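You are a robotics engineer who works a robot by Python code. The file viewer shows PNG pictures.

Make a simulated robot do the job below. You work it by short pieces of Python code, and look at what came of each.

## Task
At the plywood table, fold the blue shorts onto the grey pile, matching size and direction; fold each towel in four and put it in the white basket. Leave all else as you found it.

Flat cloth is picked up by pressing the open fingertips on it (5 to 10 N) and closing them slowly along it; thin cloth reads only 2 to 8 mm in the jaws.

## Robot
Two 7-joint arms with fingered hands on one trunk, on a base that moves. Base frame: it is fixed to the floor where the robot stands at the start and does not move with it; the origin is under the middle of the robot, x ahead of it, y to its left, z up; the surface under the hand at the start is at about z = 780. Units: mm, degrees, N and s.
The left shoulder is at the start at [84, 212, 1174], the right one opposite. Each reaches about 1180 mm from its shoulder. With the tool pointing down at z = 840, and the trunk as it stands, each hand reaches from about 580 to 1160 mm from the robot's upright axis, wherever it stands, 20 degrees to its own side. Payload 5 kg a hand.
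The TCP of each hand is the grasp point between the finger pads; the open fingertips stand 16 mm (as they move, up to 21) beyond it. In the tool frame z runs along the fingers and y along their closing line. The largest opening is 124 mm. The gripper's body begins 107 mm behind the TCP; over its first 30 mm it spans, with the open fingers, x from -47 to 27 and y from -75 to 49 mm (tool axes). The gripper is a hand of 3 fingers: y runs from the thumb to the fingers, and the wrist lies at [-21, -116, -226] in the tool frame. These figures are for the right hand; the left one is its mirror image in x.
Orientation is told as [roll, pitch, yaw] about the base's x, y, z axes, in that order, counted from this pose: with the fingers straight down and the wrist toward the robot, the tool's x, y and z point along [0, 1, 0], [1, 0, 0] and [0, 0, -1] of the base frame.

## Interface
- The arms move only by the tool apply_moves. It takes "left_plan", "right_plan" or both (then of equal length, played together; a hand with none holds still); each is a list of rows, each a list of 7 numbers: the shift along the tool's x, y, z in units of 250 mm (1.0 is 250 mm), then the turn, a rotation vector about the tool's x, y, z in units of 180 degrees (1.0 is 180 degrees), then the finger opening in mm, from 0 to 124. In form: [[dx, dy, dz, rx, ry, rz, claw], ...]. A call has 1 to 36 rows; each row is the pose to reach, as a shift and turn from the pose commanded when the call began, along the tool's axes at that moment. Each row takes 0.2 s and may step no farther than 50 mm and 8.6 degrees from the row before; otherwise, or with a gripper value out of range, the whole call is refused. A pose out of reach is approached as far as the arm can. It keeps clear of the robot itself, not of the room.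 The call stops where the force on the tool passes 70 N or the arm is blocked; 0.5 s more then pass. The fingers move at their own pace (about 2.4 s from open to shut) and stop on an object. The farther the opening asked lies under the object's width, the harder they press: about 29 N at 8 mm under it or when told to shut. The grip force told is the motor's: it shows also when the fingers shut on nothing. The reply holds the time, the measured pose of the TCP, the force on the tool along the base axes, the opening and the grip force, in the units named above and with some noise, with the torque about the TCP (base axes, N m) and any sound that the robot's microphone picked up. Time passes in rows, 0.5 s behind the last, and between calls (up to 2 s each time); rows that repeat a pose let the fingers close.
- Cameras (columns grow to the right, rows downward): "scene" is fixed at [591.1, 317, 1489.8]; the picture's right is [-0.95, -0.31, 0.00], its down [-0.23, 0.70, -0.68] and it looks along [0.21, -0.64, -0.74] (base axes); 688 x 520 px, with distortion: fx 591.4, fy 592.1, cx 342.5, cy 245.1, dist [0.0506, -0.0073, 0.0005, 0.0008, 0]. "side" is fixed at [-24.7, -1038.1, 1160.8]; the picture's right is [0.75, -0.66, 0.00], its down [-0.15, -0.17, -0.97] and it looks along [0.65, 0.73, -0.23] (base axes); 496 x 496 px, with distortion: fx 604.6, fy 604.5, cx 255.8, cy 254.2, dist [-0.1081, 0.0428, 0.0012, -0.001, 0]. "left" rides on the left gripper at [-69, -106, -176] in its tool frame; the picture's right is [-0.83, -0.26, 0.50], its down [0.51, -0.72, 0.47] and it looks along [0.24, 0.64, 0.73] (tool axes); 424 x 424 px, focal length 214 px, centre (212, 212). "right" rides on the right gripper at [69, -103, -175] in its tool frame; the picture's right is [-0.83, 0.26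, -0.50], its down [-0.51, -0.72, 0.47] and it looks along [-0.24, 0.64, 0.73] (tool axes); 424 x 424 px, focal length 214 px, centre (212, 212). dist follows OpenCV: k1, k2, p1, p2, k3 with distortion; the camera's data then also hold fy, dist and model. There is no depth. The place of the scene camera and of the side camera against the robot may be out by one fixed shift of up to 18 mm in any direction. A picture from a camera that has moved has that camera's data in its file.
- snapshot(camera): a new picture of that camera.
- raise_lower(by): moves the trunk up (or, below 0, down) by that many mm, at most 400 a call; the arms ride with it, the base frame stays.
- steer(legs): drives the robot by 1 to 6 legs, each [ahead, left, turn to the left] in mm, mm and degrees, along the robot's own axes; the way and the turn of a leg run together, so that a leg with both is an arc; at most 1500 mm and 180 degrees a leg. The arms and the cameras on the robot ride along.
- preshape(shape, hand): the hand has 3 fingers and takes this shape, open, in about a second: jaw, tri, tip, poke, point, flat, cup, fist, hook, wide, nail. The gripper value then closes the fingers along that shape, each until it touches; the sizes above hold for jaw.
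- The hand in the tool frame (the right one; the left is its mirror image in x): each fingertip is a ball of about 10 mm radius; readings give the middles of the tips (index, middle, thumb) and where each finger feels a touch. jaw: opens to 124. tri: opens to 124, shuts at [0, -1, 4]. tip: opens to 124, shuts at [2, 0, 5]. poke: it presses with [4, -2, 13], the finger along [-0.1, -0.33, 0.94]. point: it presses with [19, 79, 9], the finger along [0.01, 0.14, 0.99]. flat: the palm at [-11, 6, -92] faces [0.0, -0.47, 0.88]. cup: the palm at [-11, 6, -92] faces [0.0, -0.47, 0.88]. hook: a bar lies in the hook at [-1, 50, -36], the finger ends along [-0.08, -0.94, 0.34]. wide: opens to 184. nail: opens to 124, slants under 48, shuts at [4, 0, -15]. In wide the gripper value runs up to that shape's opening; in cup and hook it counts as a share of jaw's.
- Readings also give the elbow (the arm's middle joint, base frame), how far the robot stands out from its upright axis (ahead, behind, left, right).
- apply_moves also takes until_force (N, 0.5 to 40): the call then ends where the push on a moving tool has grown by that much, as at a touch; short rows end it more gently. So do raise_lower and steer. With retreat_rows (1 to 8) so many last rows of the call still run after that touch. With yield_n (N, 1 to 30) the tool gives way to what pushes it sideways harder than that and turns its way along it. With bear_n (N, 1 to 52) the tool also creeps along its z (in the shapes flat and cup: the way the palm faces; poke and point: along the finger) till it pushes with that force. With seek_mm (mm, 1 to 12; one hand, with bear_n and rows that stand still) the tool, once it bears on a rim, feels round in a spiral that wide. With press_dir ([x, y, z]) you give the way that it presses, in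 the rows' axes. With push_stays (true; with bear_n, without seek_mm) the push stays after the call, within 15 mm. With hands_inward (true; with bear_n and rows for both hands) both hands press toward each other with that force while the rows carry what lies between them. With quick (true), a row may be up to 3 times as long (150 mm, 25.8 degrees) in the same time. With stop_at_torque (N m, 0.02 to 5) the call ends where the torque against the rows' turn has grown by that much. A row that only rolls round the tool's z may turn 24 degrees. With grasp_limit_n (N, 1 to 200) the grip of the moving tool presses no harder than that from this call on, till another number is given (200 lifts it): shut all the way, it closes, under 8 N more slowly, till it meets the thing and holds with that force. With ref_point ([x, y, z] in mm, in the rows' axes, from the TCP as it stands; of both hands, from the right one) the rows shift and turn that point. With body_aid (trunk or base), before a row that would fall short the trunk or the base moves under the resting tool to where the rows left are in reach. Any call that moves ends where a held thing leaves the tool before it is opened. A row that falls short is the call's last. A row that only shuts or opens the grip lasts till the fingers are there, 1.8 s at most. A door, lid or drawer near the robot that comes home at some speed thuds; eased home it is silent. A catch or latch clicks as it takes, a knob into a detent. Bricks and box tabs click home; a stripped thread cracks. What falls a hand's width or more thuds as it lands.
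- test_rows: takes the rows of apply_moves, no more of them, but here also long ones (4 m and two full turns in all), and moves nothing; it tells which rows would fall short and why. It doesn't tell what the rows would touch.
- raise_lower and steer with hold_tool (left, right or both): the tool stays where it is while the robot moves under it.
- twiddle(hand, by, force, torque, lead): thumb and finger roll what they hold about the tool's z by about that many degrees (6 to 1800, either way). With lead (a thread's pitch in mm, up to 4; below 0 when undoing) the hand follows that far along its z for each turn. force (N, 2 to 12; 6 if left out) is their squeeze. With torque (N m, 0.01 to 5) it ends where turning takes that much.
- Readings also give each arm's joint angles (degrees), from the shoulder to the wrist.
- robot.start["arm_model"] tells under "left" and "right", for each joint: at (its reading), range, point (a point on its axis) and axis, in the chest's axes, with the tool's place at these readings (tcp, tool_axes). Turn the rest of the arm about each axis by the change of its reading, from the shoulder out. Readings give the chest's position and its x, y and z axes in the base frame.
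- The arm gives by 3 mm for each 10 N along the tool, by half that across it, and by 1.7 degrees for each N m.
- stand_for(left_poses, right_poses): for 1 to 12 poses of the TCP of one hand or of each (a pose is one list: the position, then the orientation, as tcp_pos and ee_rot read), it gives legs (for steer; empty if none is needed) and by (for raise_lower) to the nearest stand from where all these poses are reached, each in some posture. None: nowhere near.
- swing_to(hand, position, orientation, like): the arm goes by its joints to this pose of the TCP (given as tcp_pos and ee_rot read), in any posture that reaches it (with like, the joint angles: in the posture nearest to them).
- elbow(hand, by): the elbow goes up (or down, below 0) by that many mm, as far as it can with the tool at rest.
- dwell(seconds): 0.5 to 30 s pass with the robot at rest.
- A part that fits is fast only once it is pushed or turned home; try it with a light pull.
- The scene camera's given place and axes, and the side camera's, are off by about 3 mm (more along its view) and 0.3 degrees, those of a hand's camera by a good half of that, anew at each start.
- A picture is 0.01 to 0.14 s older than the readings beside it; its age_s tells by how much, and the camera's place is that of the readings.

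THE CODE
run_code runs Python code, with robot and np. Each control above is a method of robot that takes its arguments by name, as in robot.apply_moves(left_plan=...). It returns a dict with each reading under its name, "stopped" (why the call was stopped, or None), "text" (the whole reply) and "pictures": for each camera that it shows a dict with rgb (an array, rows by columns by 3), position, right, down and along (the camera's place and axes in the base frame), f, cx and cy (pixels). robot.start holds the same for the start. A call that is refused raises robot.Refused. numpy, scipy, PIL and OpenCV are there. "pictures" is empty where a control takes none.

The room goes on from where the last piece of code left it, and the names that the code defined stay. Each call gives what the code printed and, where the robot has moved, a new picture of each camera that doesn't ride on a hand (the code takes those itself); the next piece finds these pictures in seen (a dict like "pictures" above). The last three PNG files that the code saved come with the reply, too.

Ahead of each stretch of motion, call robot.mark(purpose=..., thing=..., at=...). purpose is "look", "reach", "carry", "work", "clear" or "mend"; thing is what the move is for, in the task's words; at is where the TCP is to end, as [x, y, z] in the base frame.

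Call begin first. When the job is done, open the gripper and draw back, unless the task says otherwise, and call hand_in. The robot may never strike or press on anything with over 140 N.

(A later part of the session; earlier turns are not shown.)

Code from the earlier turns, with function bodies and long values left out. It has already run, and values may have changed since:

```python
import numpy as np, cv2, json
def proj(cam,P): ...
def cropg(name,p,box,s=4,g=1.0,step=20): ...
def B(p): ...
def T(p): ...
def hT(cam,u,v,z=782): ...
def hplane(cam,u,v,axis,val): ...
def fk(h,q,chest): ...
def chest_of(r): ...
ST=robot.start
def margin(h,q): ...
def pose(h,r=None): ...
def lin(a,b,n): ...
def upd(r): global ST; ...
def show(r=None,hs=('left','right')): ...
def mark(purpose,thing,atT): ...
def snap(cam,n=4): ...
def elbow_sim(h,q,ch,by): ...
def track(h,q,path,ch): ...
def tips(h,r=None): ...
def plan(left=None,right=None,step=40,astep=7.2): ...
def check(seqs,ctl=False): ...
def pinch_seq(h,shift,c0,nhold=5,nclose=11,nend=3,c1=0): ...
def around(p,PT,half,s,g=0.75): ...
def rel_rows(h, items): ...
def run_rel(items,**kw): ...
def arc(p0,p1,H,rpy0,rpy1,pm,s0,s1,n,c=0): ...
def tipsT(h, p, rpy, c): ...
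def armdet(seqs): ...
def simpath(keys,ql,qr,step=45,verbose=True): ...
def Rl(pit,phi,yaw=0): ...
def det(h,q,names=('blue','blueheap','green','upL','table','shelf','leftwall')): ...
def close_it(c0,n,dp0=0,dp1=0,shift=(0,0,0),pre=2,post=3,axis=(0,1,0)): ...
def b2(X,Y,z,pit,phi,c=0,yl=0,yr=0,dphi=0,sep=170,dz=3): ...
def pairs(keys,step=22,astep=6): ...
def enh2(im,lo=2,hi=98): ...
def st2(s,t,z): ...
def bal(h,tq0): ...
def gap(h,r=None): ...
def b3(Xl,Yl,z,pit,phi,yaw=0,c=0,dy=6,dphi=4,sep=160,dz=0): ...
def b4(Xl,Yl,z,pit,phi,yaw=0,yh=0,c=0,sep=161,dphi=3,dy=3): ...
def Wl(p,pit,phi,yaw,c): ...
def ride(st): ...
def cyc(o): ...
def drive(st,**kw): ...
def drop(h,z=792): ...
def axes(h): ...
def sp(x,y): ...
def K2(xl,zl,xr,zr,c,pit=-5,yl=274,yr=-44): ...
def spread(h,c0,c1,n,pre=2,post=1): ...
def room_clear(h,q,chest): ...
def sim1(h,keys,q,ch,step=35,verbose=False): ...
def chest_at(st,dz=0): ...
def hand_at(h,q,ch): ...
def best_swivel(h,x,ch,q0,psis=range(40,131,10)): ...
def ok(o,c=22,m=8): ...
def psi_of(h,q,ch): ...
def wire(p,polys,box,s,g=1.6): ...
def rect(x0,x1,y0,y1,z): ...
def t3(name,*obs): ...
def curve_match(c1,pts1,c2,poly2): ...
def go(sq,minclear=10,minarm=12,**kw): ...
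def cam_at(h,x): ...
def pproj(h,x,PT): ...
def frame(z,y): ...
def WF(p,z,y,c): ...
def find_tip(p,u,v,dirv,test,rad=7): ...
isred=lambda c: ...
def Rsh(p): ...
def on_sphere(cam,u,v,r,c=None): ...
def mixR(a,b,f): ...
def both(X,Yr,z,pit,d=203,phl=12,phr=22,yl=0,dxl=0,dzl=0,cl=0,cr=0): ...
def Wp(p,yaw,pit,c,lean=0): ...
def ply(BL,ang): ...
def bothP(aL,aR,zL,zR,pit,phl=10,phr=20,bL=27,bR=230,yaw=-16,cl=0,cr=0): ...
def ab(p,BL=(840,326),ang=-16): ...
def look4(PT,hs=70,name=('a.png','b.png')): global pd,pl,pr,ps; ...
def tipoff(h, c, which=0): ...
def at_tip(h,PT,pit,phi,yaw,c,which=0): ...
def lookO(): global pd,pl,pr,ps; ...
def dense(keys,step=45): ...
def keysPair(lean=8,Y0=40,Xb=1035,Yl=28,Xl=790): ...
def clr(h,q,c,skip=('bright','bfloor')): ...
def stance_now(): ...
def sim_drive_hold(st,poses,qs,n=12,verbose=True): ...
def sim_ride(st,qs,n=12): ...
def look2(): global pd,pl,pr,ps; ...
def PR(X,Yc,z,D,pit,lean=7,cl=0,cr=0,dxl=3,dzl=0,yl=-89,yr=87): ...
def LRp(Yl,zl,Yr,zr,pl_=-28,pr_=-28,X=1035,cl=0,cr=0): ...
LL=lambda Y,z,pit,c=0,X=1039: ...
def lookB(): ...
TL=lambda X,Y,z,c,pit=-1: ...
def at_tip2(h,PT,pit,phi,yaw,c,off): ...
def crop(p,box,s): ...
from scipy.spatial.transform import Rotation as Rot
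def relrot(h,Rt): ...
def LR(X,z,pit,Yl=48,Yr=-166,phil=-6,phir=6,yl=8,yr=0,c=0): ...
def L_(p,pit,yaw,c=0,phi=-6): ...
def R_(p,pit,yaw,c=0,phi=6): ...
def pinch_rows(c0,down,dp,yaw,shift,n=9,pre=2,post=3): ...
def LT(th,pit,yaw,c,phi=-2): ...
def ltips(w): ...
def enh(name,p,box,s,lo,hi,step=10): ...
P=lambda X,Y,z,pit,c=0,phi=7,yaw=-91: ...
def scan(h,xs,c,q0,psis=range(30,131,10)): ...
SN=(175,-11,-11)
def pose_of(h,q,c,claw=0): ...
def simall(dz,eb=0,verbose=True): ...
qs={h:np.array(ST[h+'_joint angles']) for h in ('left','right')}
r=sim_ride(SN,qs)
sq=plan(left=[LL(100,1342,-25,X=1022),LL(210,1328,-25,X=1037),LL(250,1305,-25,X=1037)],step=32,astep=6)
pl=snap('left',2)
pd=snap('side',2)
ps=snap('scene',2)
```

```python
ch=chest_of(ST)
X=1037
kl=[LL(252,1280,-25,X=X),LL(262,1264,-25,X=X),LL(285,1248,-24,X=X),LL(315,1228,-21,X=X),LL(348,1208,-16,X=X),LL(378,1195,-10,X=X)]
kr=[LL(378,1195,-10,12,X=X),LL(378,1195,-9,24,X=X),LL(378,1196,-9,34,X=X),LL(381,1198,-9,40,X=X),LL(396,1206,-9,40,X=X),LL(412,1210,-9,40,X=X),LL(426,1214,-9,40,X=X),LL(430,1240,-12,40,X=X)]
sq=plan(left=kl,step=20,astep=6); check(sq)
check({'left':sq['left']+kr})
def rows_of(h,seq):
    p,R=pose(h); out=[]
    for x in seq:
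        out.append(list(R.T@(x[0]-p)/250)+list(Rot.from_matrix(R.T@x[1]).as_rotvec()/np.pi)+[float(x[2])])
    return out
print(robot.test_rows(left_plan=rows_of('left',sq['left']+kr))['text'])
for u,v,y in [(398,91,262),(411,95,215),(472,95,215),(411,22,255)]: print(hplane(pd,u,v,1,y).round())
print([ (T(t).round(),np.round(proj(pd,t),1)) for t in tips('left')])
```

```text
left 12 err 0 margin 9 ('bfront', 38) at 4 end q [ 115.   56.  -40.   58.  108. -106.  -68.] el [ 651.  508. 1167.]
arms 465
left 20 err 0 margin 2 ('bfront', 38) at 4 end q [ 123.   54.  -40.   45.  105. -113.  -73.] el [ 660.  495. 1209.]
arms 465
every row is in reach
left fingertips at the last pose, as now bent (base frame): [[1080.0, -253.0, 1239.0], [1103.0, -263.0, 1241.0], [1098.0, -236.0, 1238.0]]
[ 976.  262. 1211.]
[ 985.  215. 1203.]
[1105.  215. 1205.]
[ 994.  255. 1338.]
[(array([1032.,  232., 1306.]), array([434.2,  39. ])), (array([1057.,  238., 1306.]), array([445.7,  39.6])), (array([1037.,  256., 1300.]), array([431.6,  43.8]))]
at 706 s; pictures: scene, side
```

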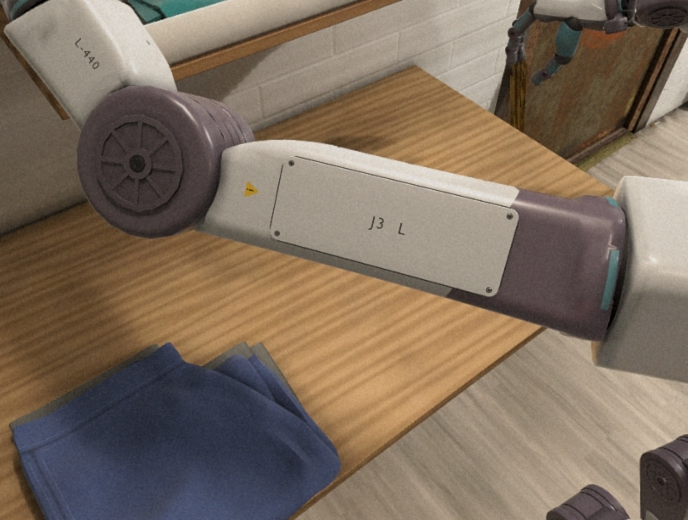

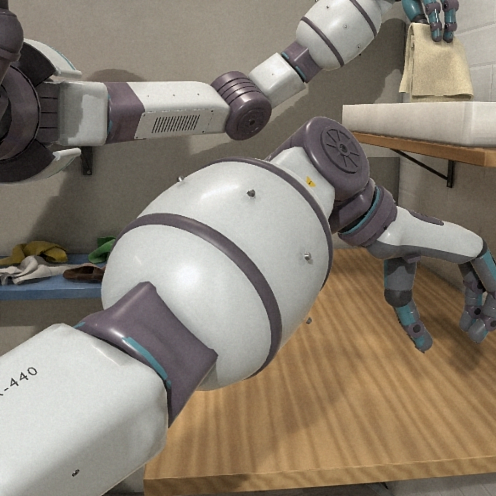

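```python
kl=[LL(252,1272,-25,X=X),LL(260,1256,-25,X=X),LL(286,1247,-24,X=X),LL(312,1234,-22,X=X),LL(340,1217,-19,X=X),LL(364,1203,-15,X=X),LL(382,1196,-11,X=X)]
sq=plan(left=kl,step=18,astep=6)
mark('carry','beige towel, lay it in the white basket',(1037,382,1196))
go(sq,until_force=8) if False else go(sq)
print(gap('left'),[T(t).round() for t in tips('left')])
pl=snap('left',2); pd=snap('side',2); ps=snap('scene',2)
crop(pl,(0,0,424,424),2).save('e.png')
cropg('c.png',pd,(340,20,496,170),5,1.0,20)
```

```text
left 13 err 0 margin 9 ('bfront', 35) at 3 end q [ 115.   56.  -39.   57.  108. -106.  -68.] el [ 650.  508. 1167.]
arms 465
t 708.6 stopped None base [139.3, -105.8, -46.3] chest [184.5, -154.7, 1186.1]
  left T [1036.   382.  1196.7] rpy [  6.5 -11.1 -88.9] F [-0.7 -1.3 -0.4] w 5.9 g 29.2 el [ 650.  509. 1169.] q [ 115.   56.  -40.   57.  109. -106.  -68.] ('bleft', 38)
  extra {"left joints allow a turn about the tool's z of": [20.0, -230.0]}
[23.4 20. ] [array([1030.,  366., 1194.]), array([1054.,  370., 1197.]), array([1034.,  389., 1193.])]
at 709 s; pictures: scene, side, e.png, c.png
```

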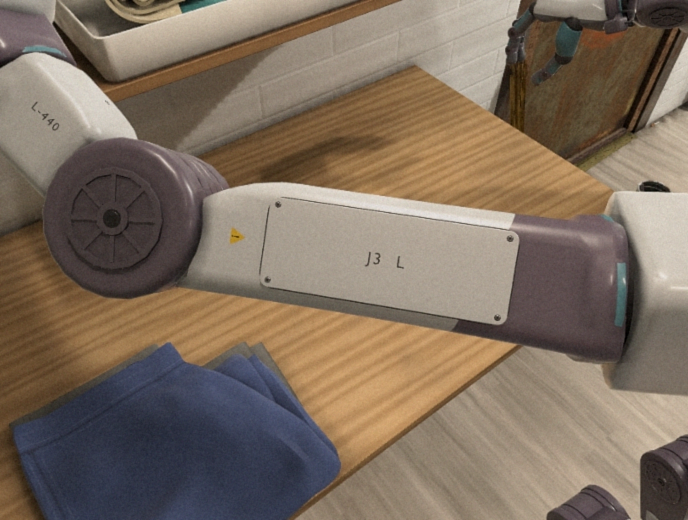

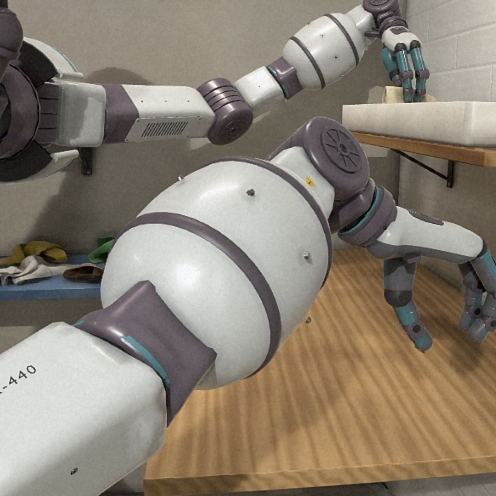

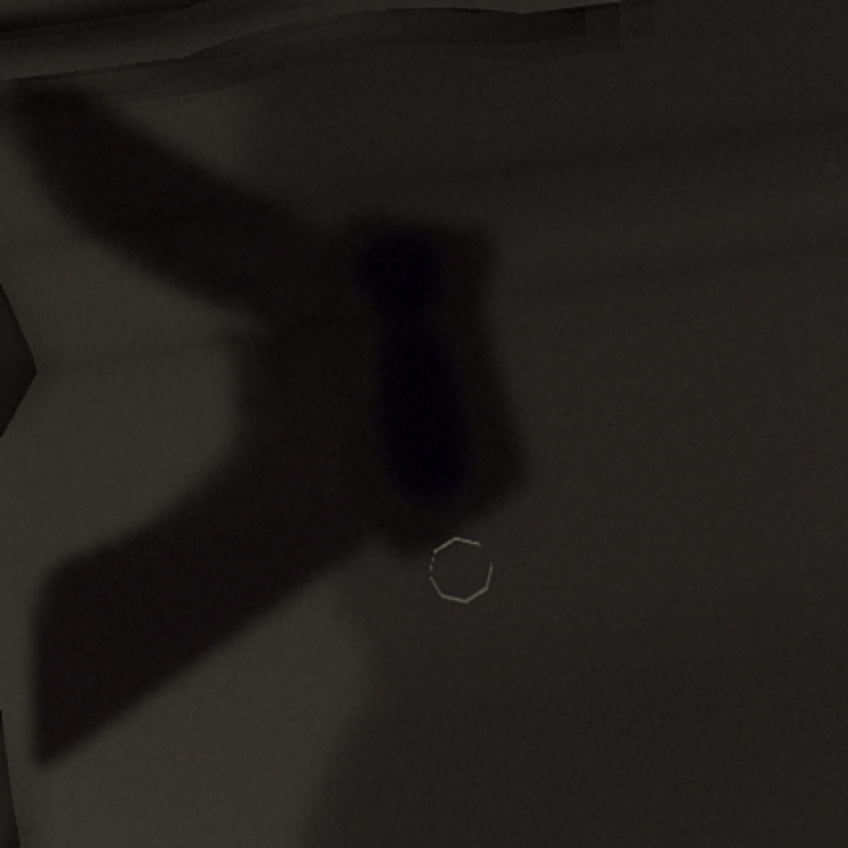

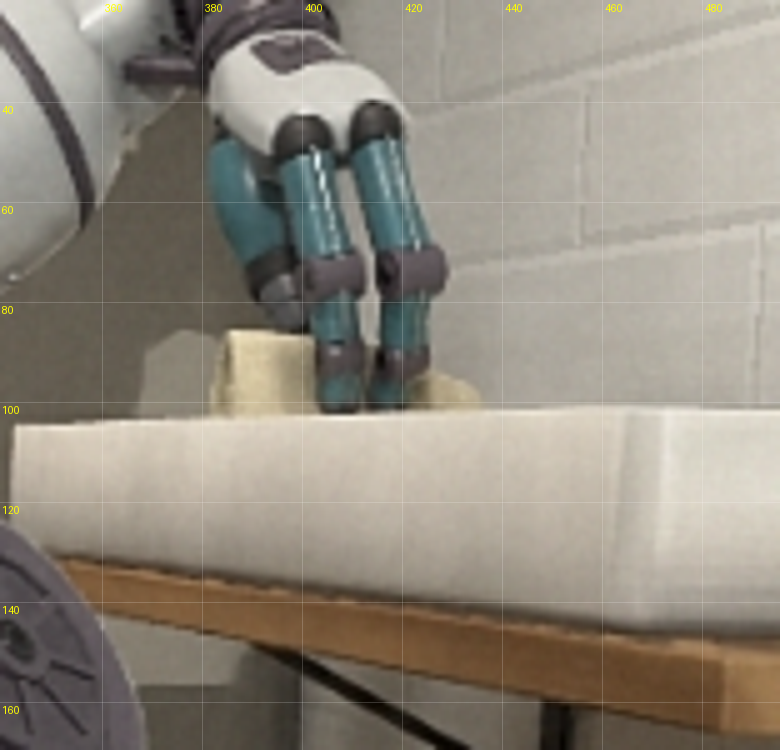

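```python
ps=snap('scene',4)
cropg('c.png',ps,(70,0,250,90),8,0.8,10)
ch=chest_of(ST); q=np.array(ST['left_joint angles'])
def camdist(q):
    p,R,pts=fk('left',q,ch)[:3]
    c=p+R@np.array([-69,-106,-176.]); a=np.array(pts[3]); b=np.array(pts[5])
    d=(b-a)/np.linalg.norm(b-a); s=(c-a)@d
    return round(float(np.linalg.norm(c-a-s*d))),round(float(s)),round(float(np.linalg.norm(b-a)))
print(camdist(q))
for phi in (7,15,22):
  for yaw in (-89,-80):
    Q,_=track('left',q,dense([pose_of('left',q,ch),Wl((1037,420,1214),-11,phi,yaw,0)],20),ch)
    print(phi,yaw,np.round(Q[-1]),camdist(Q[-1]),room_clear('left',Q[-1],ch),ltips(Wl((1037,420,1214),-11,phi,yaw,40)))
for eb in (40,80):
    q2=elbow_sim('left',q,ch,eb); q2=q2[0] if isinstance(q2,tuple) else q2
    print(eb,np.round(q2),camdist(q2),room_clear('left',q2,ch))
```

```text
(17, 341, 443)
Traceback (most recent call last):
  File "code377", line 12, in <module>
    Q,_=track('left',q,dense([pose_of('left',q,ch),Wl((1037,420,1214),-11,phi,yaw,0)],20),ch)
        ~~~~~^^^^^^^^^^^^^^^^^^^^^^^^^^^^^^^^^^^^^^^^^^^^^^^^^^^^^^^^^^^^^^^^^^^^^^^^^^^^^^^^
  File "code17", line 14, in track
    q,e,a,pts=ik(h,x[0],x[1],q,ch,it=25); Q.append(q); err=max(err,e+5*a)
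              ~~^^^^^^^^^^^^^^^^^^^^^^^^
  File "code10", line 28, in ik
    e=np.r_[(p-pp)/300,Rot.from_matrix(R@RR.T).as_rotvec()]
             ~^~~
ValueError: setting an array element with a sequence. The requested array has an inhomogeneous shape after 1 dimensions. The detected shape was (3,) + inhomogeneous part.
at 709 s; pictures: c.png
```

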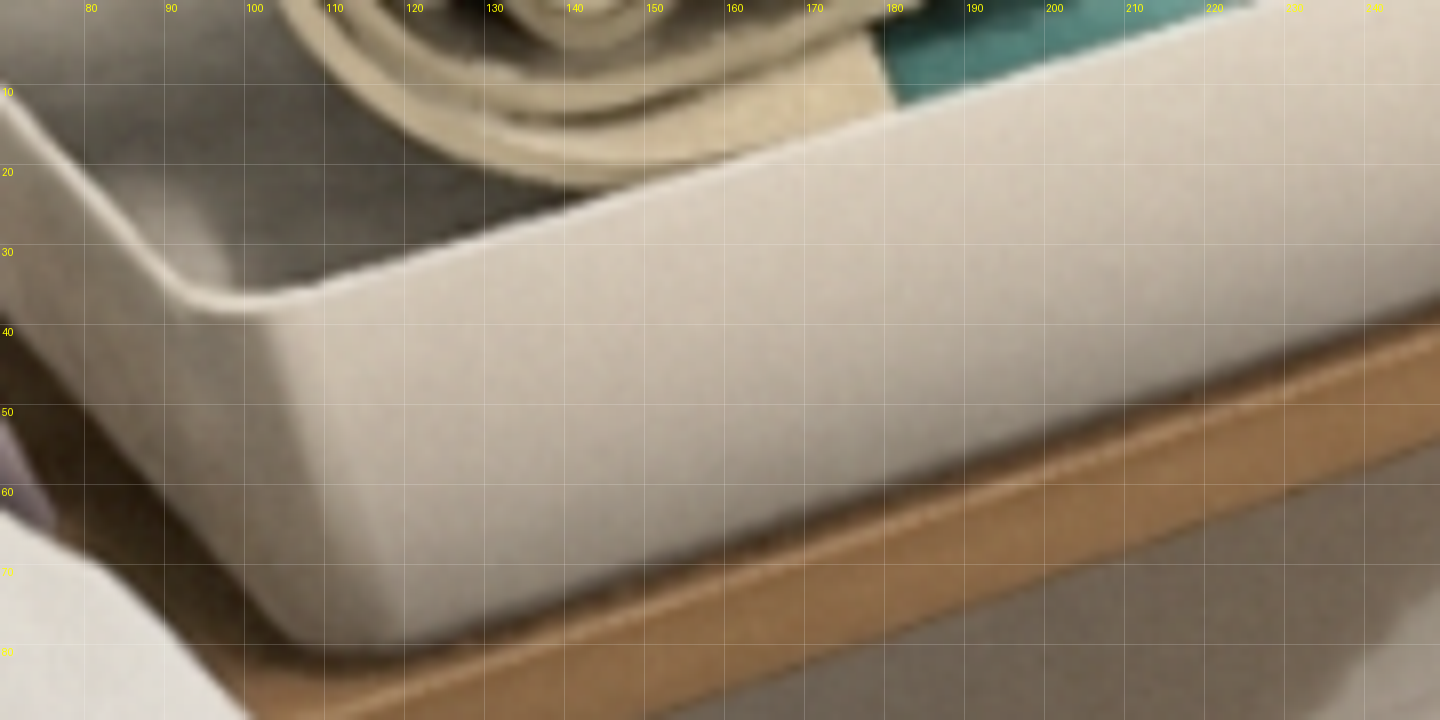

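```python
for phi in (7,15,22):
  for yaw in (-89,-75):
    Q=sim1('left',[pose_of('left',q,ch),Wl((1037,420,1214),-11,phi,yaw,0)],q,ch,20,False)
    print(phi,yaw,np.round(Q[-1]),camdist(Q[-1]),room_clear('left',Q[-1],ch),ltips(Wl((1037,420,1214),-11,phi,yaw,40)))
for eb in (40,80):
    q2=elbow_sim('left',q,ch,eb); q2=q2[0] if isinstance(q2,tuple) else q2
    print(eb,np.round(q2),camdist(q2),room_clear('left',q2,ch))
print(camdist(np.array([118,50,-35,61,116,-98,-54.])),camdist(np.array([120,38,-42,80,109,-80,-32.])))
for u,v in [(104,0),(120,17),(145,23),(178,4),(182,13)]: print(hplane(ps,u,v,0,985).round())
```

```text
left 0 margin 5 ('bleft', 38) at 0 end q [ 119.   56.  -40.   50.  107. -110.  -72.] el [ 653.  505. 1189.] [0, 2]
7 -89 [ 119.   56.  -40.   50.  107. -110.  -72.] (9, 340, 443) ('bleft', 62) [array([1030.,  389., 1214.]), array([1054.,  390., 1217.]), array([1037.,  449., 1206.])]
  left 0 margin 9 ('bleft', 38) at 0 end q [114.  61. -39.  61. 106. -99. -59.] el [ 621.  537. 1171.] [0, 2]
7 -75 [114.  61. -39.  61. 106. -99. -59.] (35, 346, 443) ('bleft', 60) [array([1037.,  388., 1214.]), array([1061.,  395., 1217.]), array([1030.,  448., 1206.])]
  left 0 margin 9 ('bleft', 38) at 0 end q [ 114.   60.  -38.   59.  108. -103.  -73.] el [ 628.  531. 1170.] [0, 2]
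15 -89 [ 114.   60.  -38.   59.  108. -103.  -73.] (22, 342, 443) ('bleft', 60) [array([1030.,  389., 1213.]), array([1054.,  391., 1220.]), array([1037.,  449., 1206.])]
  left 0 margin 9 ('bleft', 38) at 0 end q [110.  65. -37.  69. 105. -92. -60.] el [ 596.  558. 1159.] [0, 2]
15 -75 [110.  65. -37.  69. 105. -92. -60.] (45, 350, 443) ('bleft', 58) [array([1038.,  389., 1213.]), array([1061.,  396., 1220.]), array([1030.,  448., 1206.])]
  left 0 margin 9 ('bleft', 38) at 0 end q [109.  64. -35.  66. 109. -96. -75.] el [ 604.  552. 1156.] [0, 2]
22 -89 [109.  64. -35.  66. 109. -96. -75.] (34, 345, 443) ('bleft', 57) [array([1031.,  389., 1213.]), array([1054.,  391., 1222.]), array([1037.,  449., 1206.])]
  left 0 margin 9 ('bleft', 38) at 0 end q [106.  68. -35.  75. 105. -85. -62.] el [ 572.  576. 1151.] [0, 2]
22 -75 [106.  68. -35.  75. 105. -85. -62.] (55, 355, 443) ('bleft', 54) [array([1039.,  389., 1213.]), array([1060.,  396., 1222.]), array([1030.,  448., 1206.])]
40 [125.  61. -63.  57. 122. -99. -71.] (26, 343, 443) ('bleft', 38)
80 [138.  63. -86.  57. 133. -94. -75.] (34, 345, 443) ('bleft', 38)
(41, 348, 443) (81, 379, 443)
[ 985.  405. 1192.]
[ 985.  393. 1169.]
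[ 985.  366. 1154.]
[ 985.  321. 1164.]
[ 985.  318. 1152.]
at 709 s; pictures: none, as the robot has not moved
```

```python
q2=elbow_sim('left',q,ch,70); q2=q2[0] if isinstance(q2,tuple) else q2
def L2(Y,z,pit,c=0,phi=9,yaw=-84,X=1037): return Wl((X,Y,z),pit,phi,yaw,c)
up=[L2(335,1235,-17),L2(270,1275,-22),L2(212,1288,-25)]
lay=[L2(203,1272,-25),L2(211,1256,-25),L2(237,1247,-25),L2(263,1234,-25),L2(291,1217,-25),L2(317,1203,-25),L2(340,1193,-24),L2(352,1189,-22)]
rel=[L2(354,1192,-14,40),L2(372,1202,-10,40),L2(400,1208,-10,40),L2(405,1245,-15,40),L2(330,1290,-20,40)]
qq=q2
for nm,ks in (('up',up),('lay',lay),('rel',rel)):
    for k in ks:
        qq=sim1('left',[pose_of('left',qq,ch),k],qq,ch,20,False)[-1] if False else track('left',qq,lin(pose_of('left',qq,ch),k,3),ch)[0][-1]
        print(nm,T(k[0]).round(),np.round(qq),camdist(qq)[0],room_clear('left',qq,ch),round(float(margin('left',qq))))
```

```text
up [1037.  335. 1235.] [135.  64. -78.  65. 132. -85. -66.] 49 ('bleft', 74) 30
up [1037.  270. 1275.] [136.  62. -77.  68. 135. -80. -61.] 59 ('upL', 104) 29
up [1037.  212. 1288.] [135.  61. -76.  72. 136. -75. -57.] 68 ('bfront', 102) 28
lay [1037.  203. 1272.] [134.  61. -76.  74. 136. -73. -57.] 70 ('bfront', 92) 28
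lay [1037.  211. 1256.] [133.  62. -76.  74. 136. -72. -59.] 70 ('bfront', 83) 28
lay [1037.  237. 1247.] [132.  63. -76.  73. 137. -74. -61.] 67 ('bfront', 82) 27
lay [1037.  263. 1234.] [131.  65. -76.  72. 138. -75. -63.] 64 ('bfront', 79) 26
lay [1037.  291. 1217.] [130.  66. -76.  70. 139. -77. -66.] 62 ('bleft', 69) 25
lay [1037.  317. 1203.] [129.  67. -76.  69. 140. -78. -69.] 59 ('bleft', 41) 24
lay [1037.  340. 1193.] [128.  68. -76.  67. 139. -80. -71.] 55 ('bleft', 22) 25
lay [1037.  352. 1189.] [129.  68. -77.  66. 138. -82. -71.] 53 ('bleft', 18) 26
rel [1037.  354. 1192.] [133.  66. -79.  66. 131. -85. -69.] 49 ('bleft', 31) 30
rel [1037.  372. 1202.] [135.  65. -80.  64. 127. -89. -69.] 44 ('bleft', 44) 26
rel [1037.  400. 1208.] [136.  65. -79.  60. 127. -91. -71.] 39 ('bleft', 51) 24
rel [1037.  405. 1245.] [137.  64. -78.  55. 130. -94. -71.] 35 ('bleft', 84) 21
rel [1037.  330. 1290.] [138.  62. -76.  60. 133. -88. -64.] 46 ('upL', 106) 27
at 709 s; pictures: none, as the robot has not moved
```

```python
mark('mend','beige towel, lay it farther from the basket wall',(1043,212,1288))
r=robot.elbow(hand='left',by=70); upd(r); show(('left',)) if True else None
ch=chest_of(ST)
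up=[L2(345,1232,-16,X=1036),L2(280,1275,-21,X=1039),L2(212,1290,-25,X=1043)]
sq=plan(left=up,step=24,astep=6)
go(sq)
print(gap('left'))
pl=snap('left',2); pd=snap('side',2); ps=snap('scene',2)
crop(pl,(0,0,424,424),2).save('e.png')
cropg('c.png',pd,(340,0,496,170),5,1.0,20)
```

```text
Traceback (most recent call last):
  File "code380", line 2, in <module>
    r=robot.elbow(hand='left',by=70); upd(r); show(('left',)) if True else None
                                              ~~~~^^^^^^^^^^^
  File "code15", line 8, in show
    print('t',r.get('t'),'stopped',r.get('stopped'),'base',r.get('robot x, y, heading'),'chest',r.get('chest position'))
              ^^^^^
AttributeError: 'tuple' object has no attribute 'get'
at 710 s; pictures: scene, side
```

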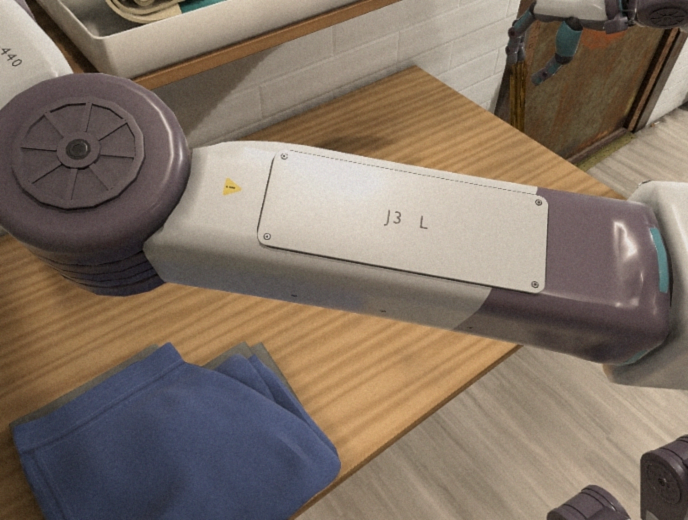

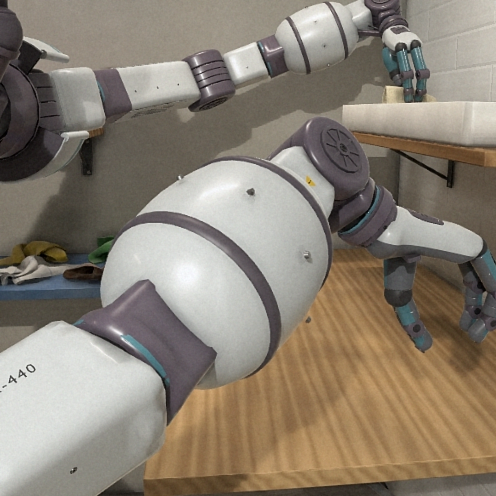

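```python
show(r)
ch=chest_of(ST)
up=[L2(345,1232,-16,X=1036),L2(280,1275,-21,X=1039),L2(212,1290,-25,X=1043)]
sq=plan(left=up,step=24,astep=6)
go(sq)
print(gap('left'))
pl=snap('left',2); pd=snap('side',2); ps=snap('scene',2)
crop(pl,(0,0,424,424),2).save('e.png')
cropg('c.png',pd,(340,0,496,170),5,1.0,20)
```

```text
t 710.2 stopped None base [139.2, -105.8, -46.3] chest [184.1, -154.6, 1186.4]
  left T [1036.4  382.  1196.7] rpy [  6.8 -10.8 -89. ] F [-1.  -1.3 -0.5] w 5.5 g 28.7 el [ 615.  537. 1237.] q [134.  62. -78.  57. 129. -95. -74.] ('bleft', 39)
  right T [ 859.5 -261.4  929.5] rpy [  6.  -15.2  -0.4] F [ 0.6 -0.5 -0.2] w 37.4 g 0.1 el [ 412. -622.  975.] q [ 80.  49. -50. 126.  34. -73.  54.] ('shelf', 73)
left 11 err 0 margin 22 ('bleft', 47) at 0 end q [134.  60. -74.  70. 135. -75. -57.] el [ 629.  522. 1246.]
arms 490
t 713.0 stopped None base [139.3, -105.8, -46.3] chest [184.6, -154.7, 1185.6]
  left T [1043.   212.  1289.5] rpy [  8.9 -24.8 -83.7] F [-0.5 -0.8 -0.5] w 5.9 g 29.1 el [ 629.  522. 1246.] q [135.  60. -75.  70. 135. -75. -57.] ('bfront', 101)
  extra {"left joints allow a turn about the tool's z of": [60.0, -230.0]}
[24.2 19. ]
at 713 s; pictures: scene, side, e.png, c.png
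```

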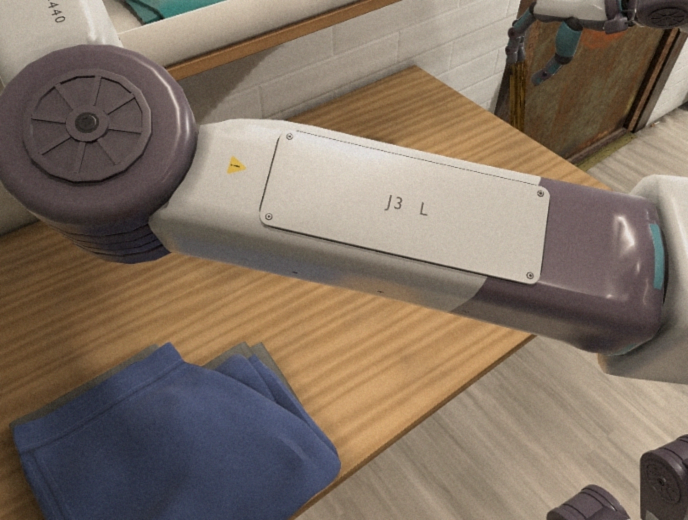

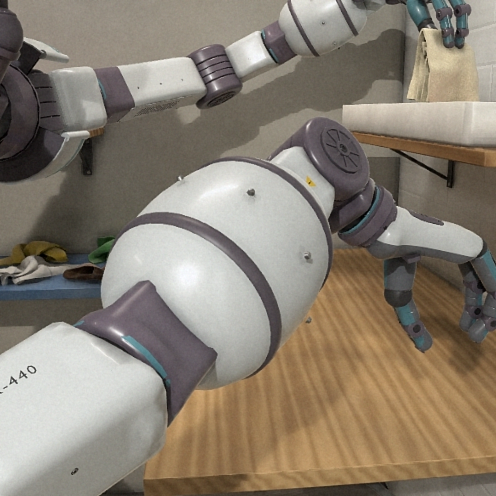

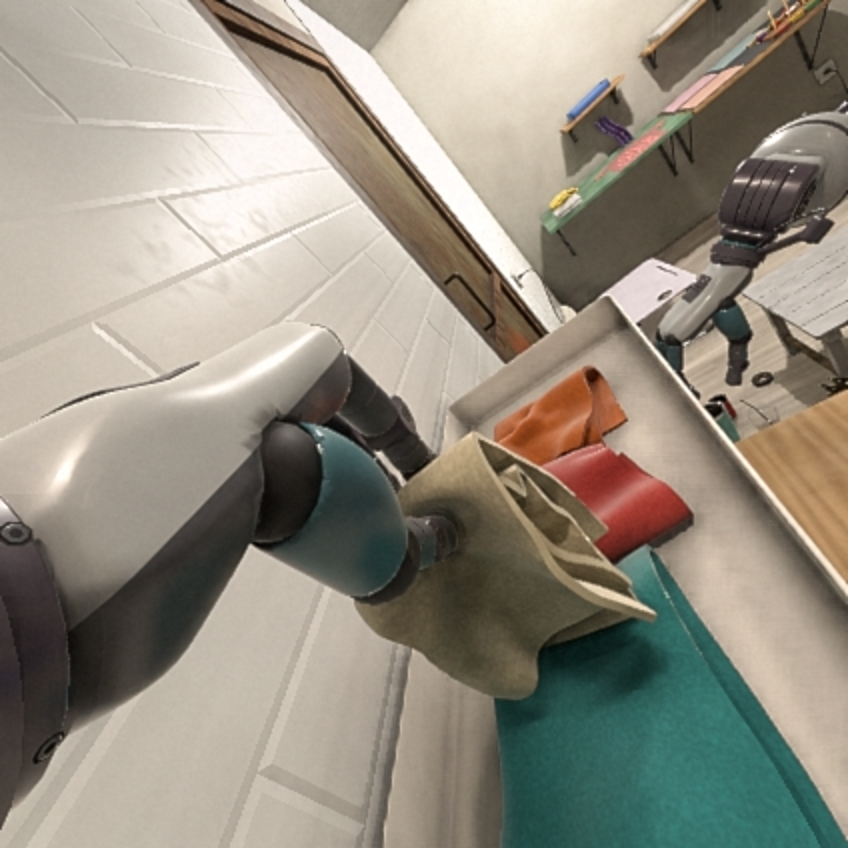

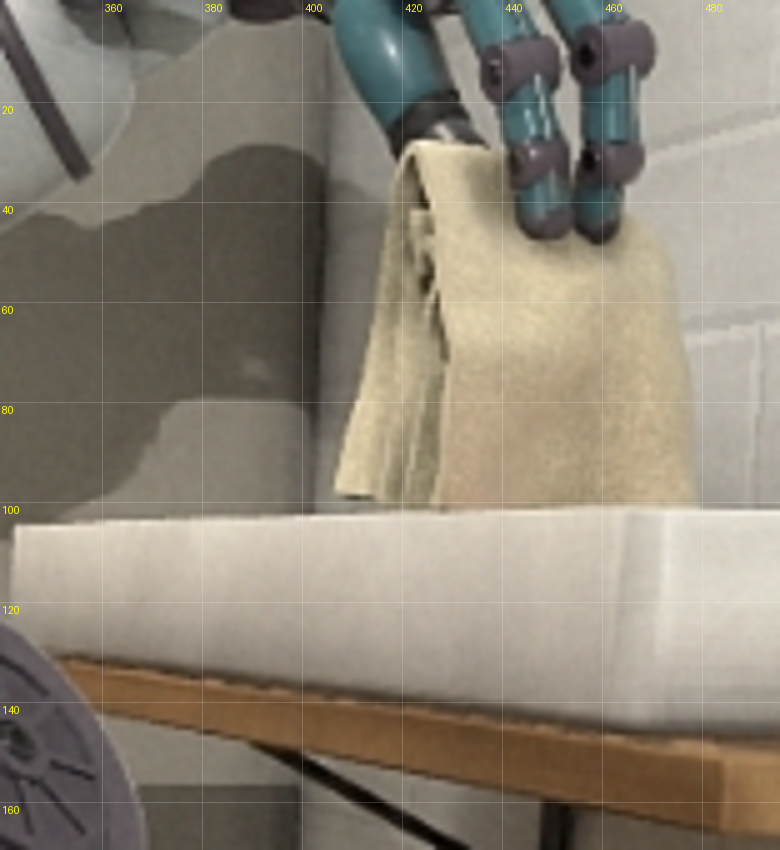

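```python
ch=chest_of(ST)
lay=[L2(204,1273,-25,X=1044),L2(210,1256,-25,X=1043),L2(236,1246,-25,X=1041),L2(262,1233,-25,X=1038),L2(290,1216,-25,X=1035),L2(316,1202,-25,X=1033),L2(338,1192,-24,X=1031),L2(350,1188,-22,X=1030)]
sq=plan(left=lay,step=18,astep=6)
mark('carry','beige towel, lay it in the white basket',(1030,350,1188))
go(sq)
print(gap('left'),[T(t).round() for t in tips('left')])
pl=snap('left',2); pd=snap('side',2); ps=snap('scene',2)
crop(pl,(0,0,424,424),2).save('e.png')
cropg('c.png',ps,(70,0,250,90),8,0.8,10)
```

```text
left 14 err 0 margin 25 ('bleft', 17) at 13 end q [128.  69. -75.  68. 137. -81. -70.] el [ 579.  570. 1207.]
arms 490
t 716.7 stopped None base [139.3, -105.8, -46.3] chest [184.1, -154.9, 1188.0]
  left T [1030.6  349.4 1188.2] rpy [  9.1 -22.3 -84.3] F [-0.2 -1.6 -0.1] w 5.9 g 29.1 el [ 580.  570. 1207.] q [127.  68. -74.  67. 137. -81. -71.] ('bleft', 17)
  extra {"left joints allow a turn about the tool's z of": [50.0, -250.0]}
[24.5 19. ] [array([1025.,  332., 1189.]), array([1048.,  341., 1190.]), array([1028.,  356., 1183.])]
at 717 s; pictures: scene, side, e.png, c.png
```

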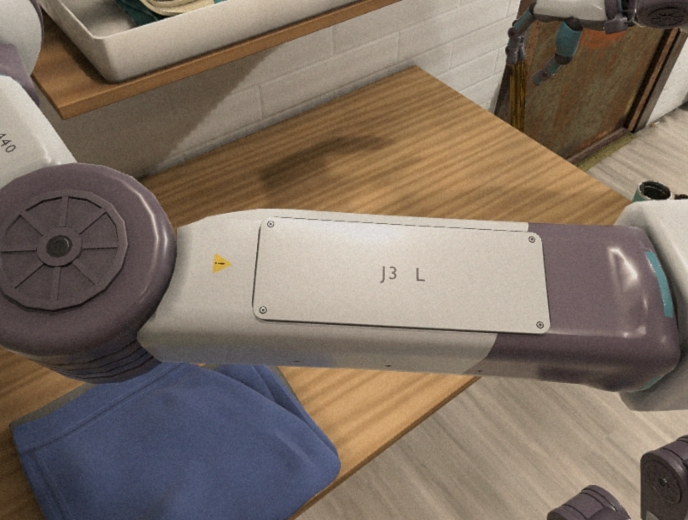

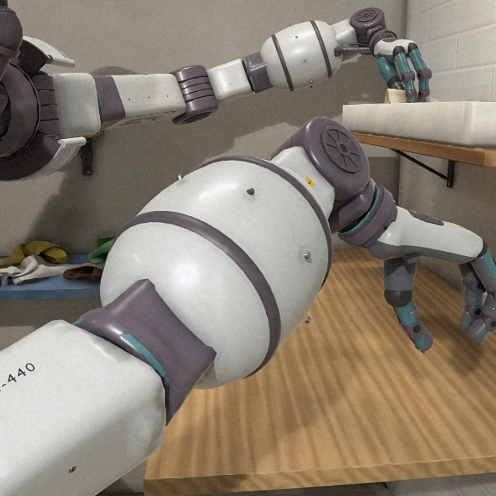

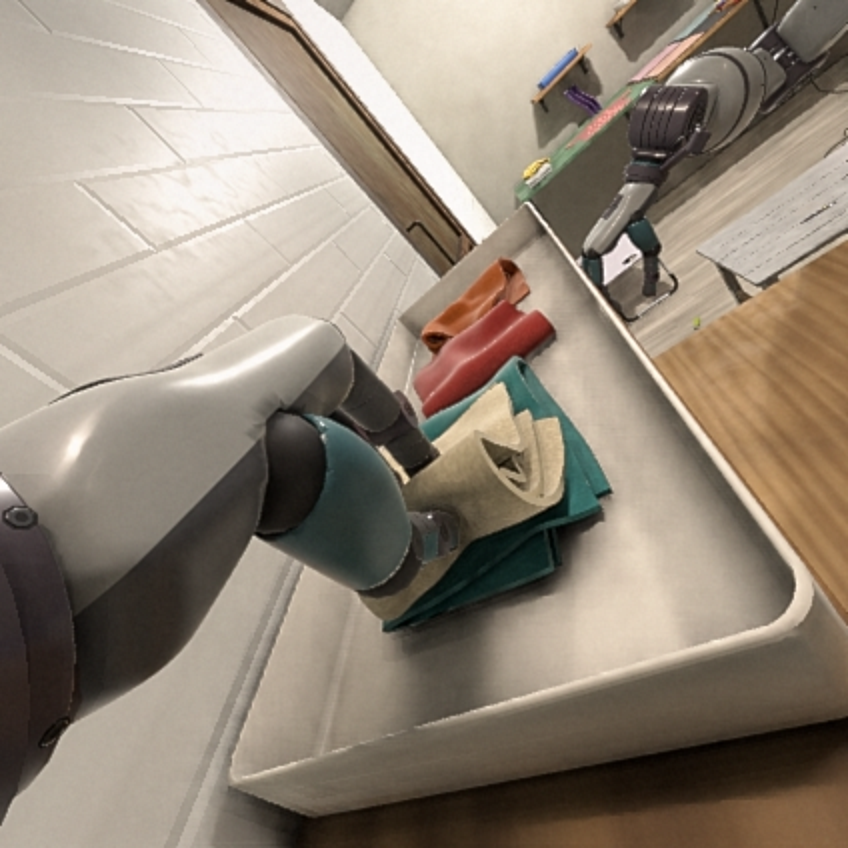

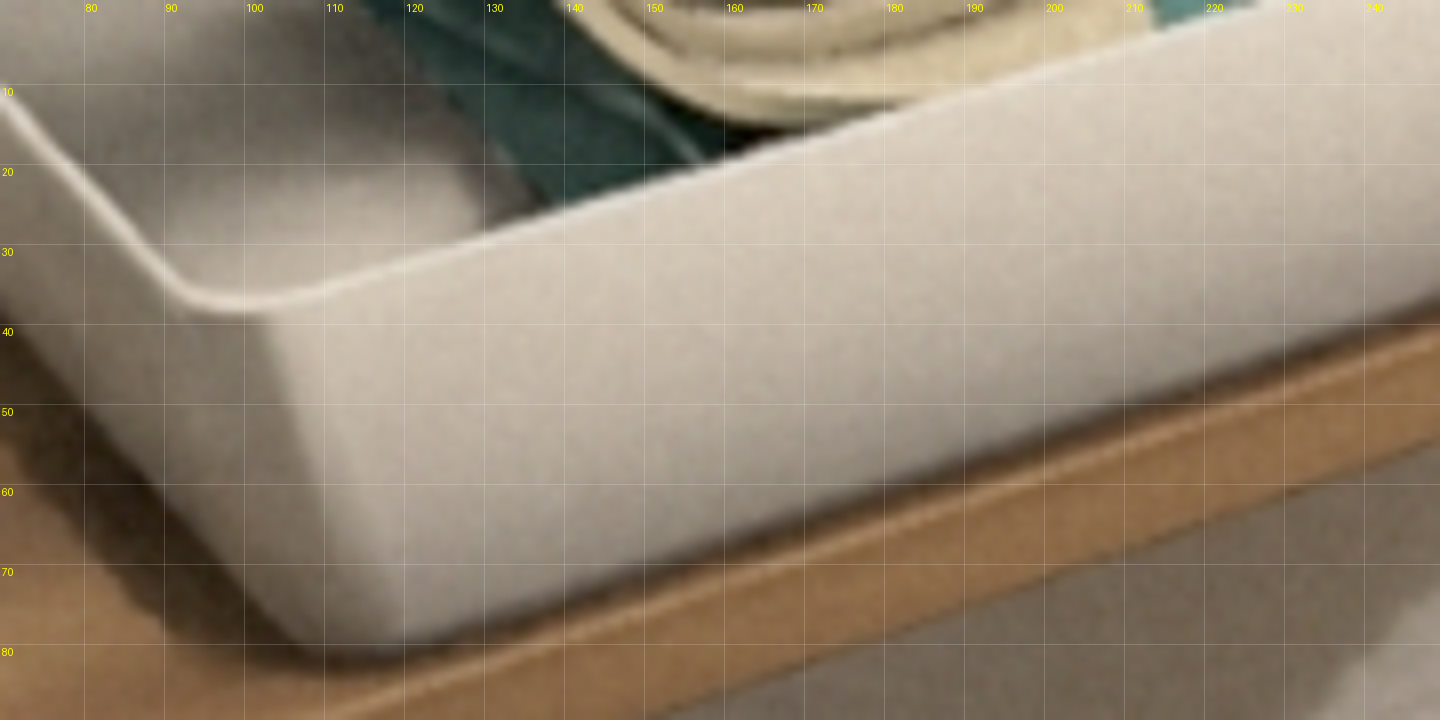

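```python
pl=snap('left',6)
cropg('c.png',pl,(190,165,320,320),7,0.8,10)
for nm,(u,v),z in [('top hem',(252,191),1175),('2nd',(262,205),1168),('bot hem',(278,209),1158),('teal hem',(305,246),1142),('teal hem2',(277,286),1140),('rim L',(300,337),1186),('rim L2',(200,366),1186)]:
    print(nm,hT(pl,u,v,z).round())
print(hplane(ps,213,2,0,985).round(),hT(ps,213,2,1157).round())
```

```text
top hem [ 982.  248. 1175.]
2nd [ 975.  281. 1168.]
bot hem [ 961.  291. 1158.]
teal hem [ 952.  345. 1142.]
teal hem2 [ 990.  372. 1140.]
rim L [ 961.  444. 1186.]
rim L2 [1035.  443. 1186.]
[ 985.  275. 1154.] [ 979.  277. 1157.]
at 717 s; pictures: c.png
```

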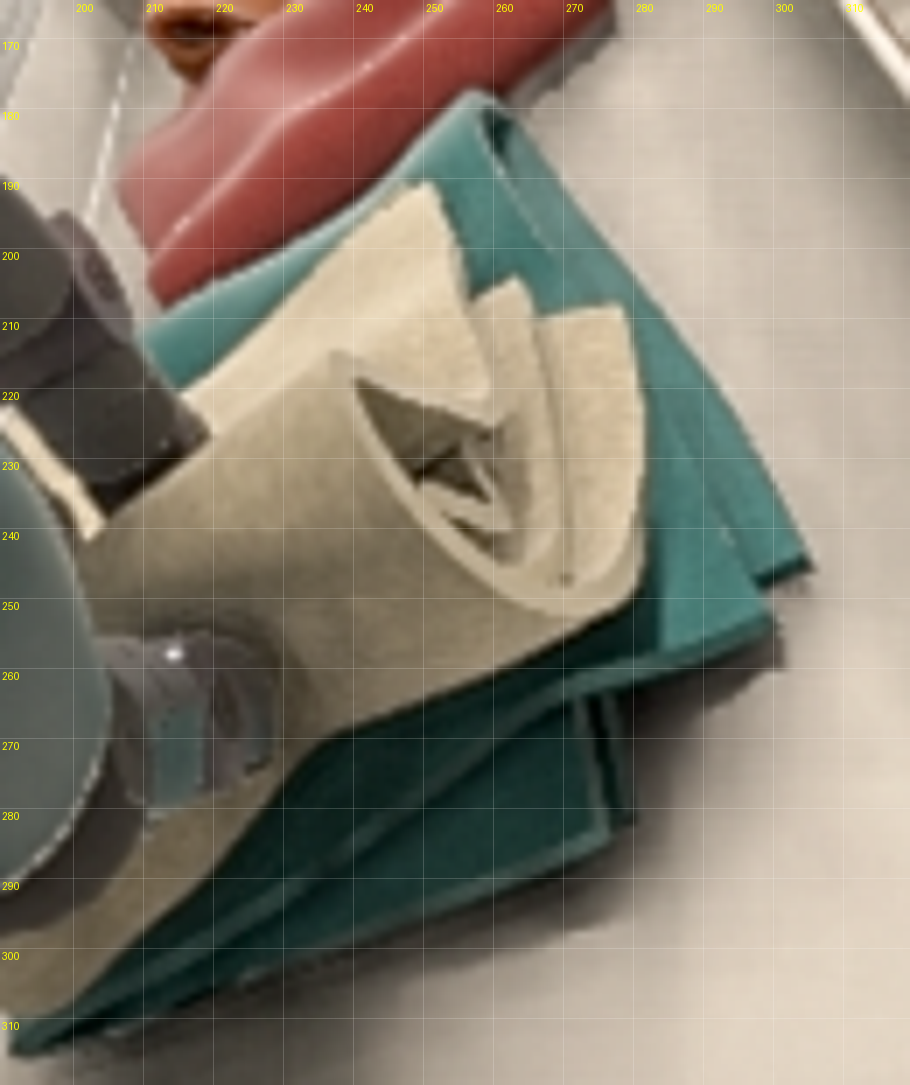

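```python
ch=chest_of(ST)
k1=[L2(364,1189,-18,X=1028),L2(378,1190,-13,X=1026)]
k2=[L2(378,1190,-12,12,X=1026),L2(378,1190,-11,24,X=1026),L2(378,1191,-10,34,X=1026),L2(379,1192,-9,40,X=1026),L2(380,1194,-8,40,X=1026)]
sq={'left':k1+k2}
check(sq)
print([ltips(k) for k in (k1[-1],k2[-1])])
mark('carry','beige towel, lay it in the white basket',(1026,378,1190))
go({'left':k1})
pl=snap('left',3); cropg('d.png',pl,(190,145,320,320),6,0.8,10)
print(gap('left'))
```

```text
left 7 err 0 margin 26 ('bleft', 22) at 0 end q [133.  66. -78.  66. 125. -89. -68.] el [ 589.  560. 1231.]
arms 503
[[array([1020.,  366., 1187.]), array([1043.,  370., 1190.]), array([1025.,  387., 1185.])], [array([1022.,  349., 1192.]), array([1046.,  352., 1196.]), array([1023.,  409., 1187.])]]
left 2 err 0 margin 28 ('bleft', 22) at 0 end q [131.  68. -76.  66. 129. -87. -69.] el [ 583.  565. 1222.]
arms 504
t 717.6 stopped None base [139.2, -105.8, -46.3] chest [184.2, -154.9, 1188.0]
  left T [1026.   377.8 1189.7] rpy [  8.9 -13.3 -83.9] F [-0.4 -1.6  0.3] w 5.5 g 29.0 el [ 583.  566. 1220.] q [130.  68. -76.  66. 129. -87. -69.] ('bleft', 28)
  extra {"left joints allow a turn about the tool's z of": [50.0, -240.0]}
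[24.5 19. ]
at 718 s; pictures: scene, side, d.png
```

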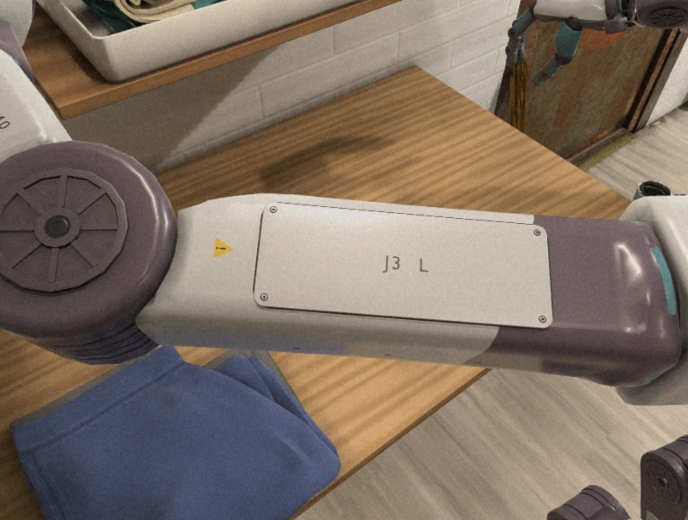

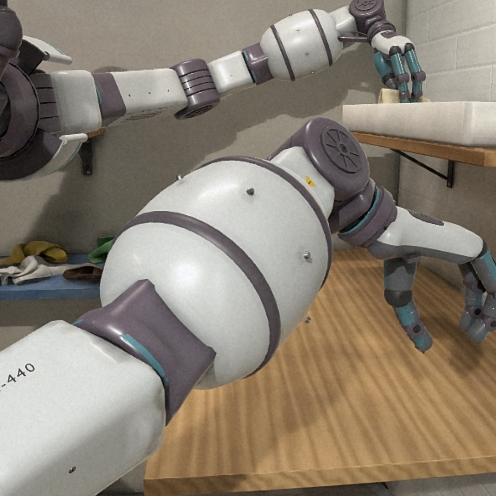

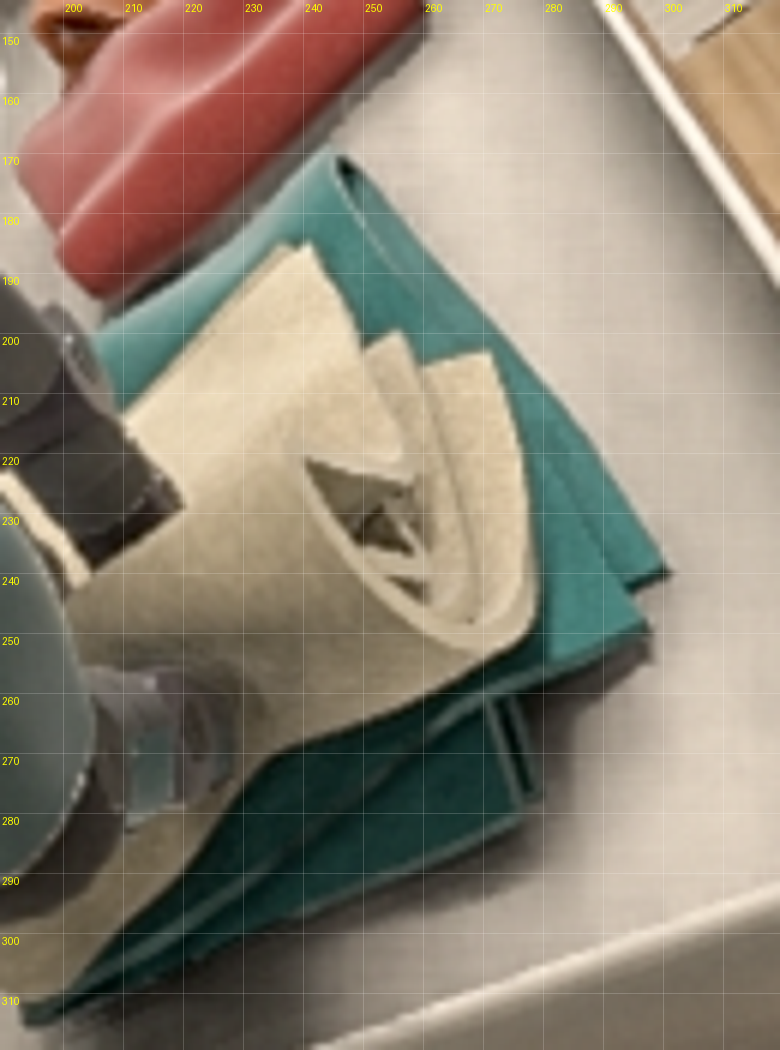

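```python
ch=chest_of(ST)
k1=[L2(362,1189,-15,X=1028),L2(346,1189,-18,X=1030)]
k2=[L2(346,1190,-18,12,X=1030),L2(347,1191,-17,24,X=1030),L2(349,1193,-15,34,X=1030),L2(353,1196,-13,42,X=1029),L2(358,1199,-11,44,X=1029)]
mark('mend','beige towel, slide it back from the basket wall',(1030,346,1189))
go({'left':k1})
mark('clear','beige towel, let go',(1029,358,1199))
go({'left':k2})
pl=snap('left',3); cropg('d.png',pl,(170,135,330,330),6,0.8,10)
ps=snap('scene',2); cropg('c.png',ps,(70,0,250,90),8,0.8,10)
```

```text
left 2 err 0 margin 30 ('bleft', 25) at 1 end q [128.  68. -75.  68. 133. -83. -68.] el [ 584.  566. 1212.]
arms 504
t 718.4 stopped None base [139.3, -105.8, -46.3] chest [184.2, -155.2, 1186.6]
  left T [1030.1  346.8 1188.8] rpy [  9.2 -17.3 -83.8] F [-0.6 -0.5  0.2] w 5.5 g 29.2 el [ 582.  566. 1216.] q [130.  68. -77.  69. 133. -82. -69.] ('bleft', 26)
  extra {"left joints allow a turn about the tool's z of": [50.0, -240.0]}
left 5 err 0 margin 28 ('bleft', 26) at 0 end q [134.  66. -78.  67. 128. -87. -67.] el [ 591.  558. 1230.]
arms 503
t 719.8 stopped None base [139.3, -105.9, -46.3] chest [184.1, -155.2, 1186.6]
  left T [1029.8  357.4 1198.9] rpy [  9.  -11.5 -84.2] F [-0.3 -1.5  0. ] w 34.8 g 0.0 el [ 592.  559. 1229.] q [133.  66. -78.  67. 128. -87. -67.] ('bleft', 40)
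  extra {"left joints allow a turn about the tool's z of": [50.0, -240.0]}
at 720 s; pictures: scene, side, d.png, c.png
```

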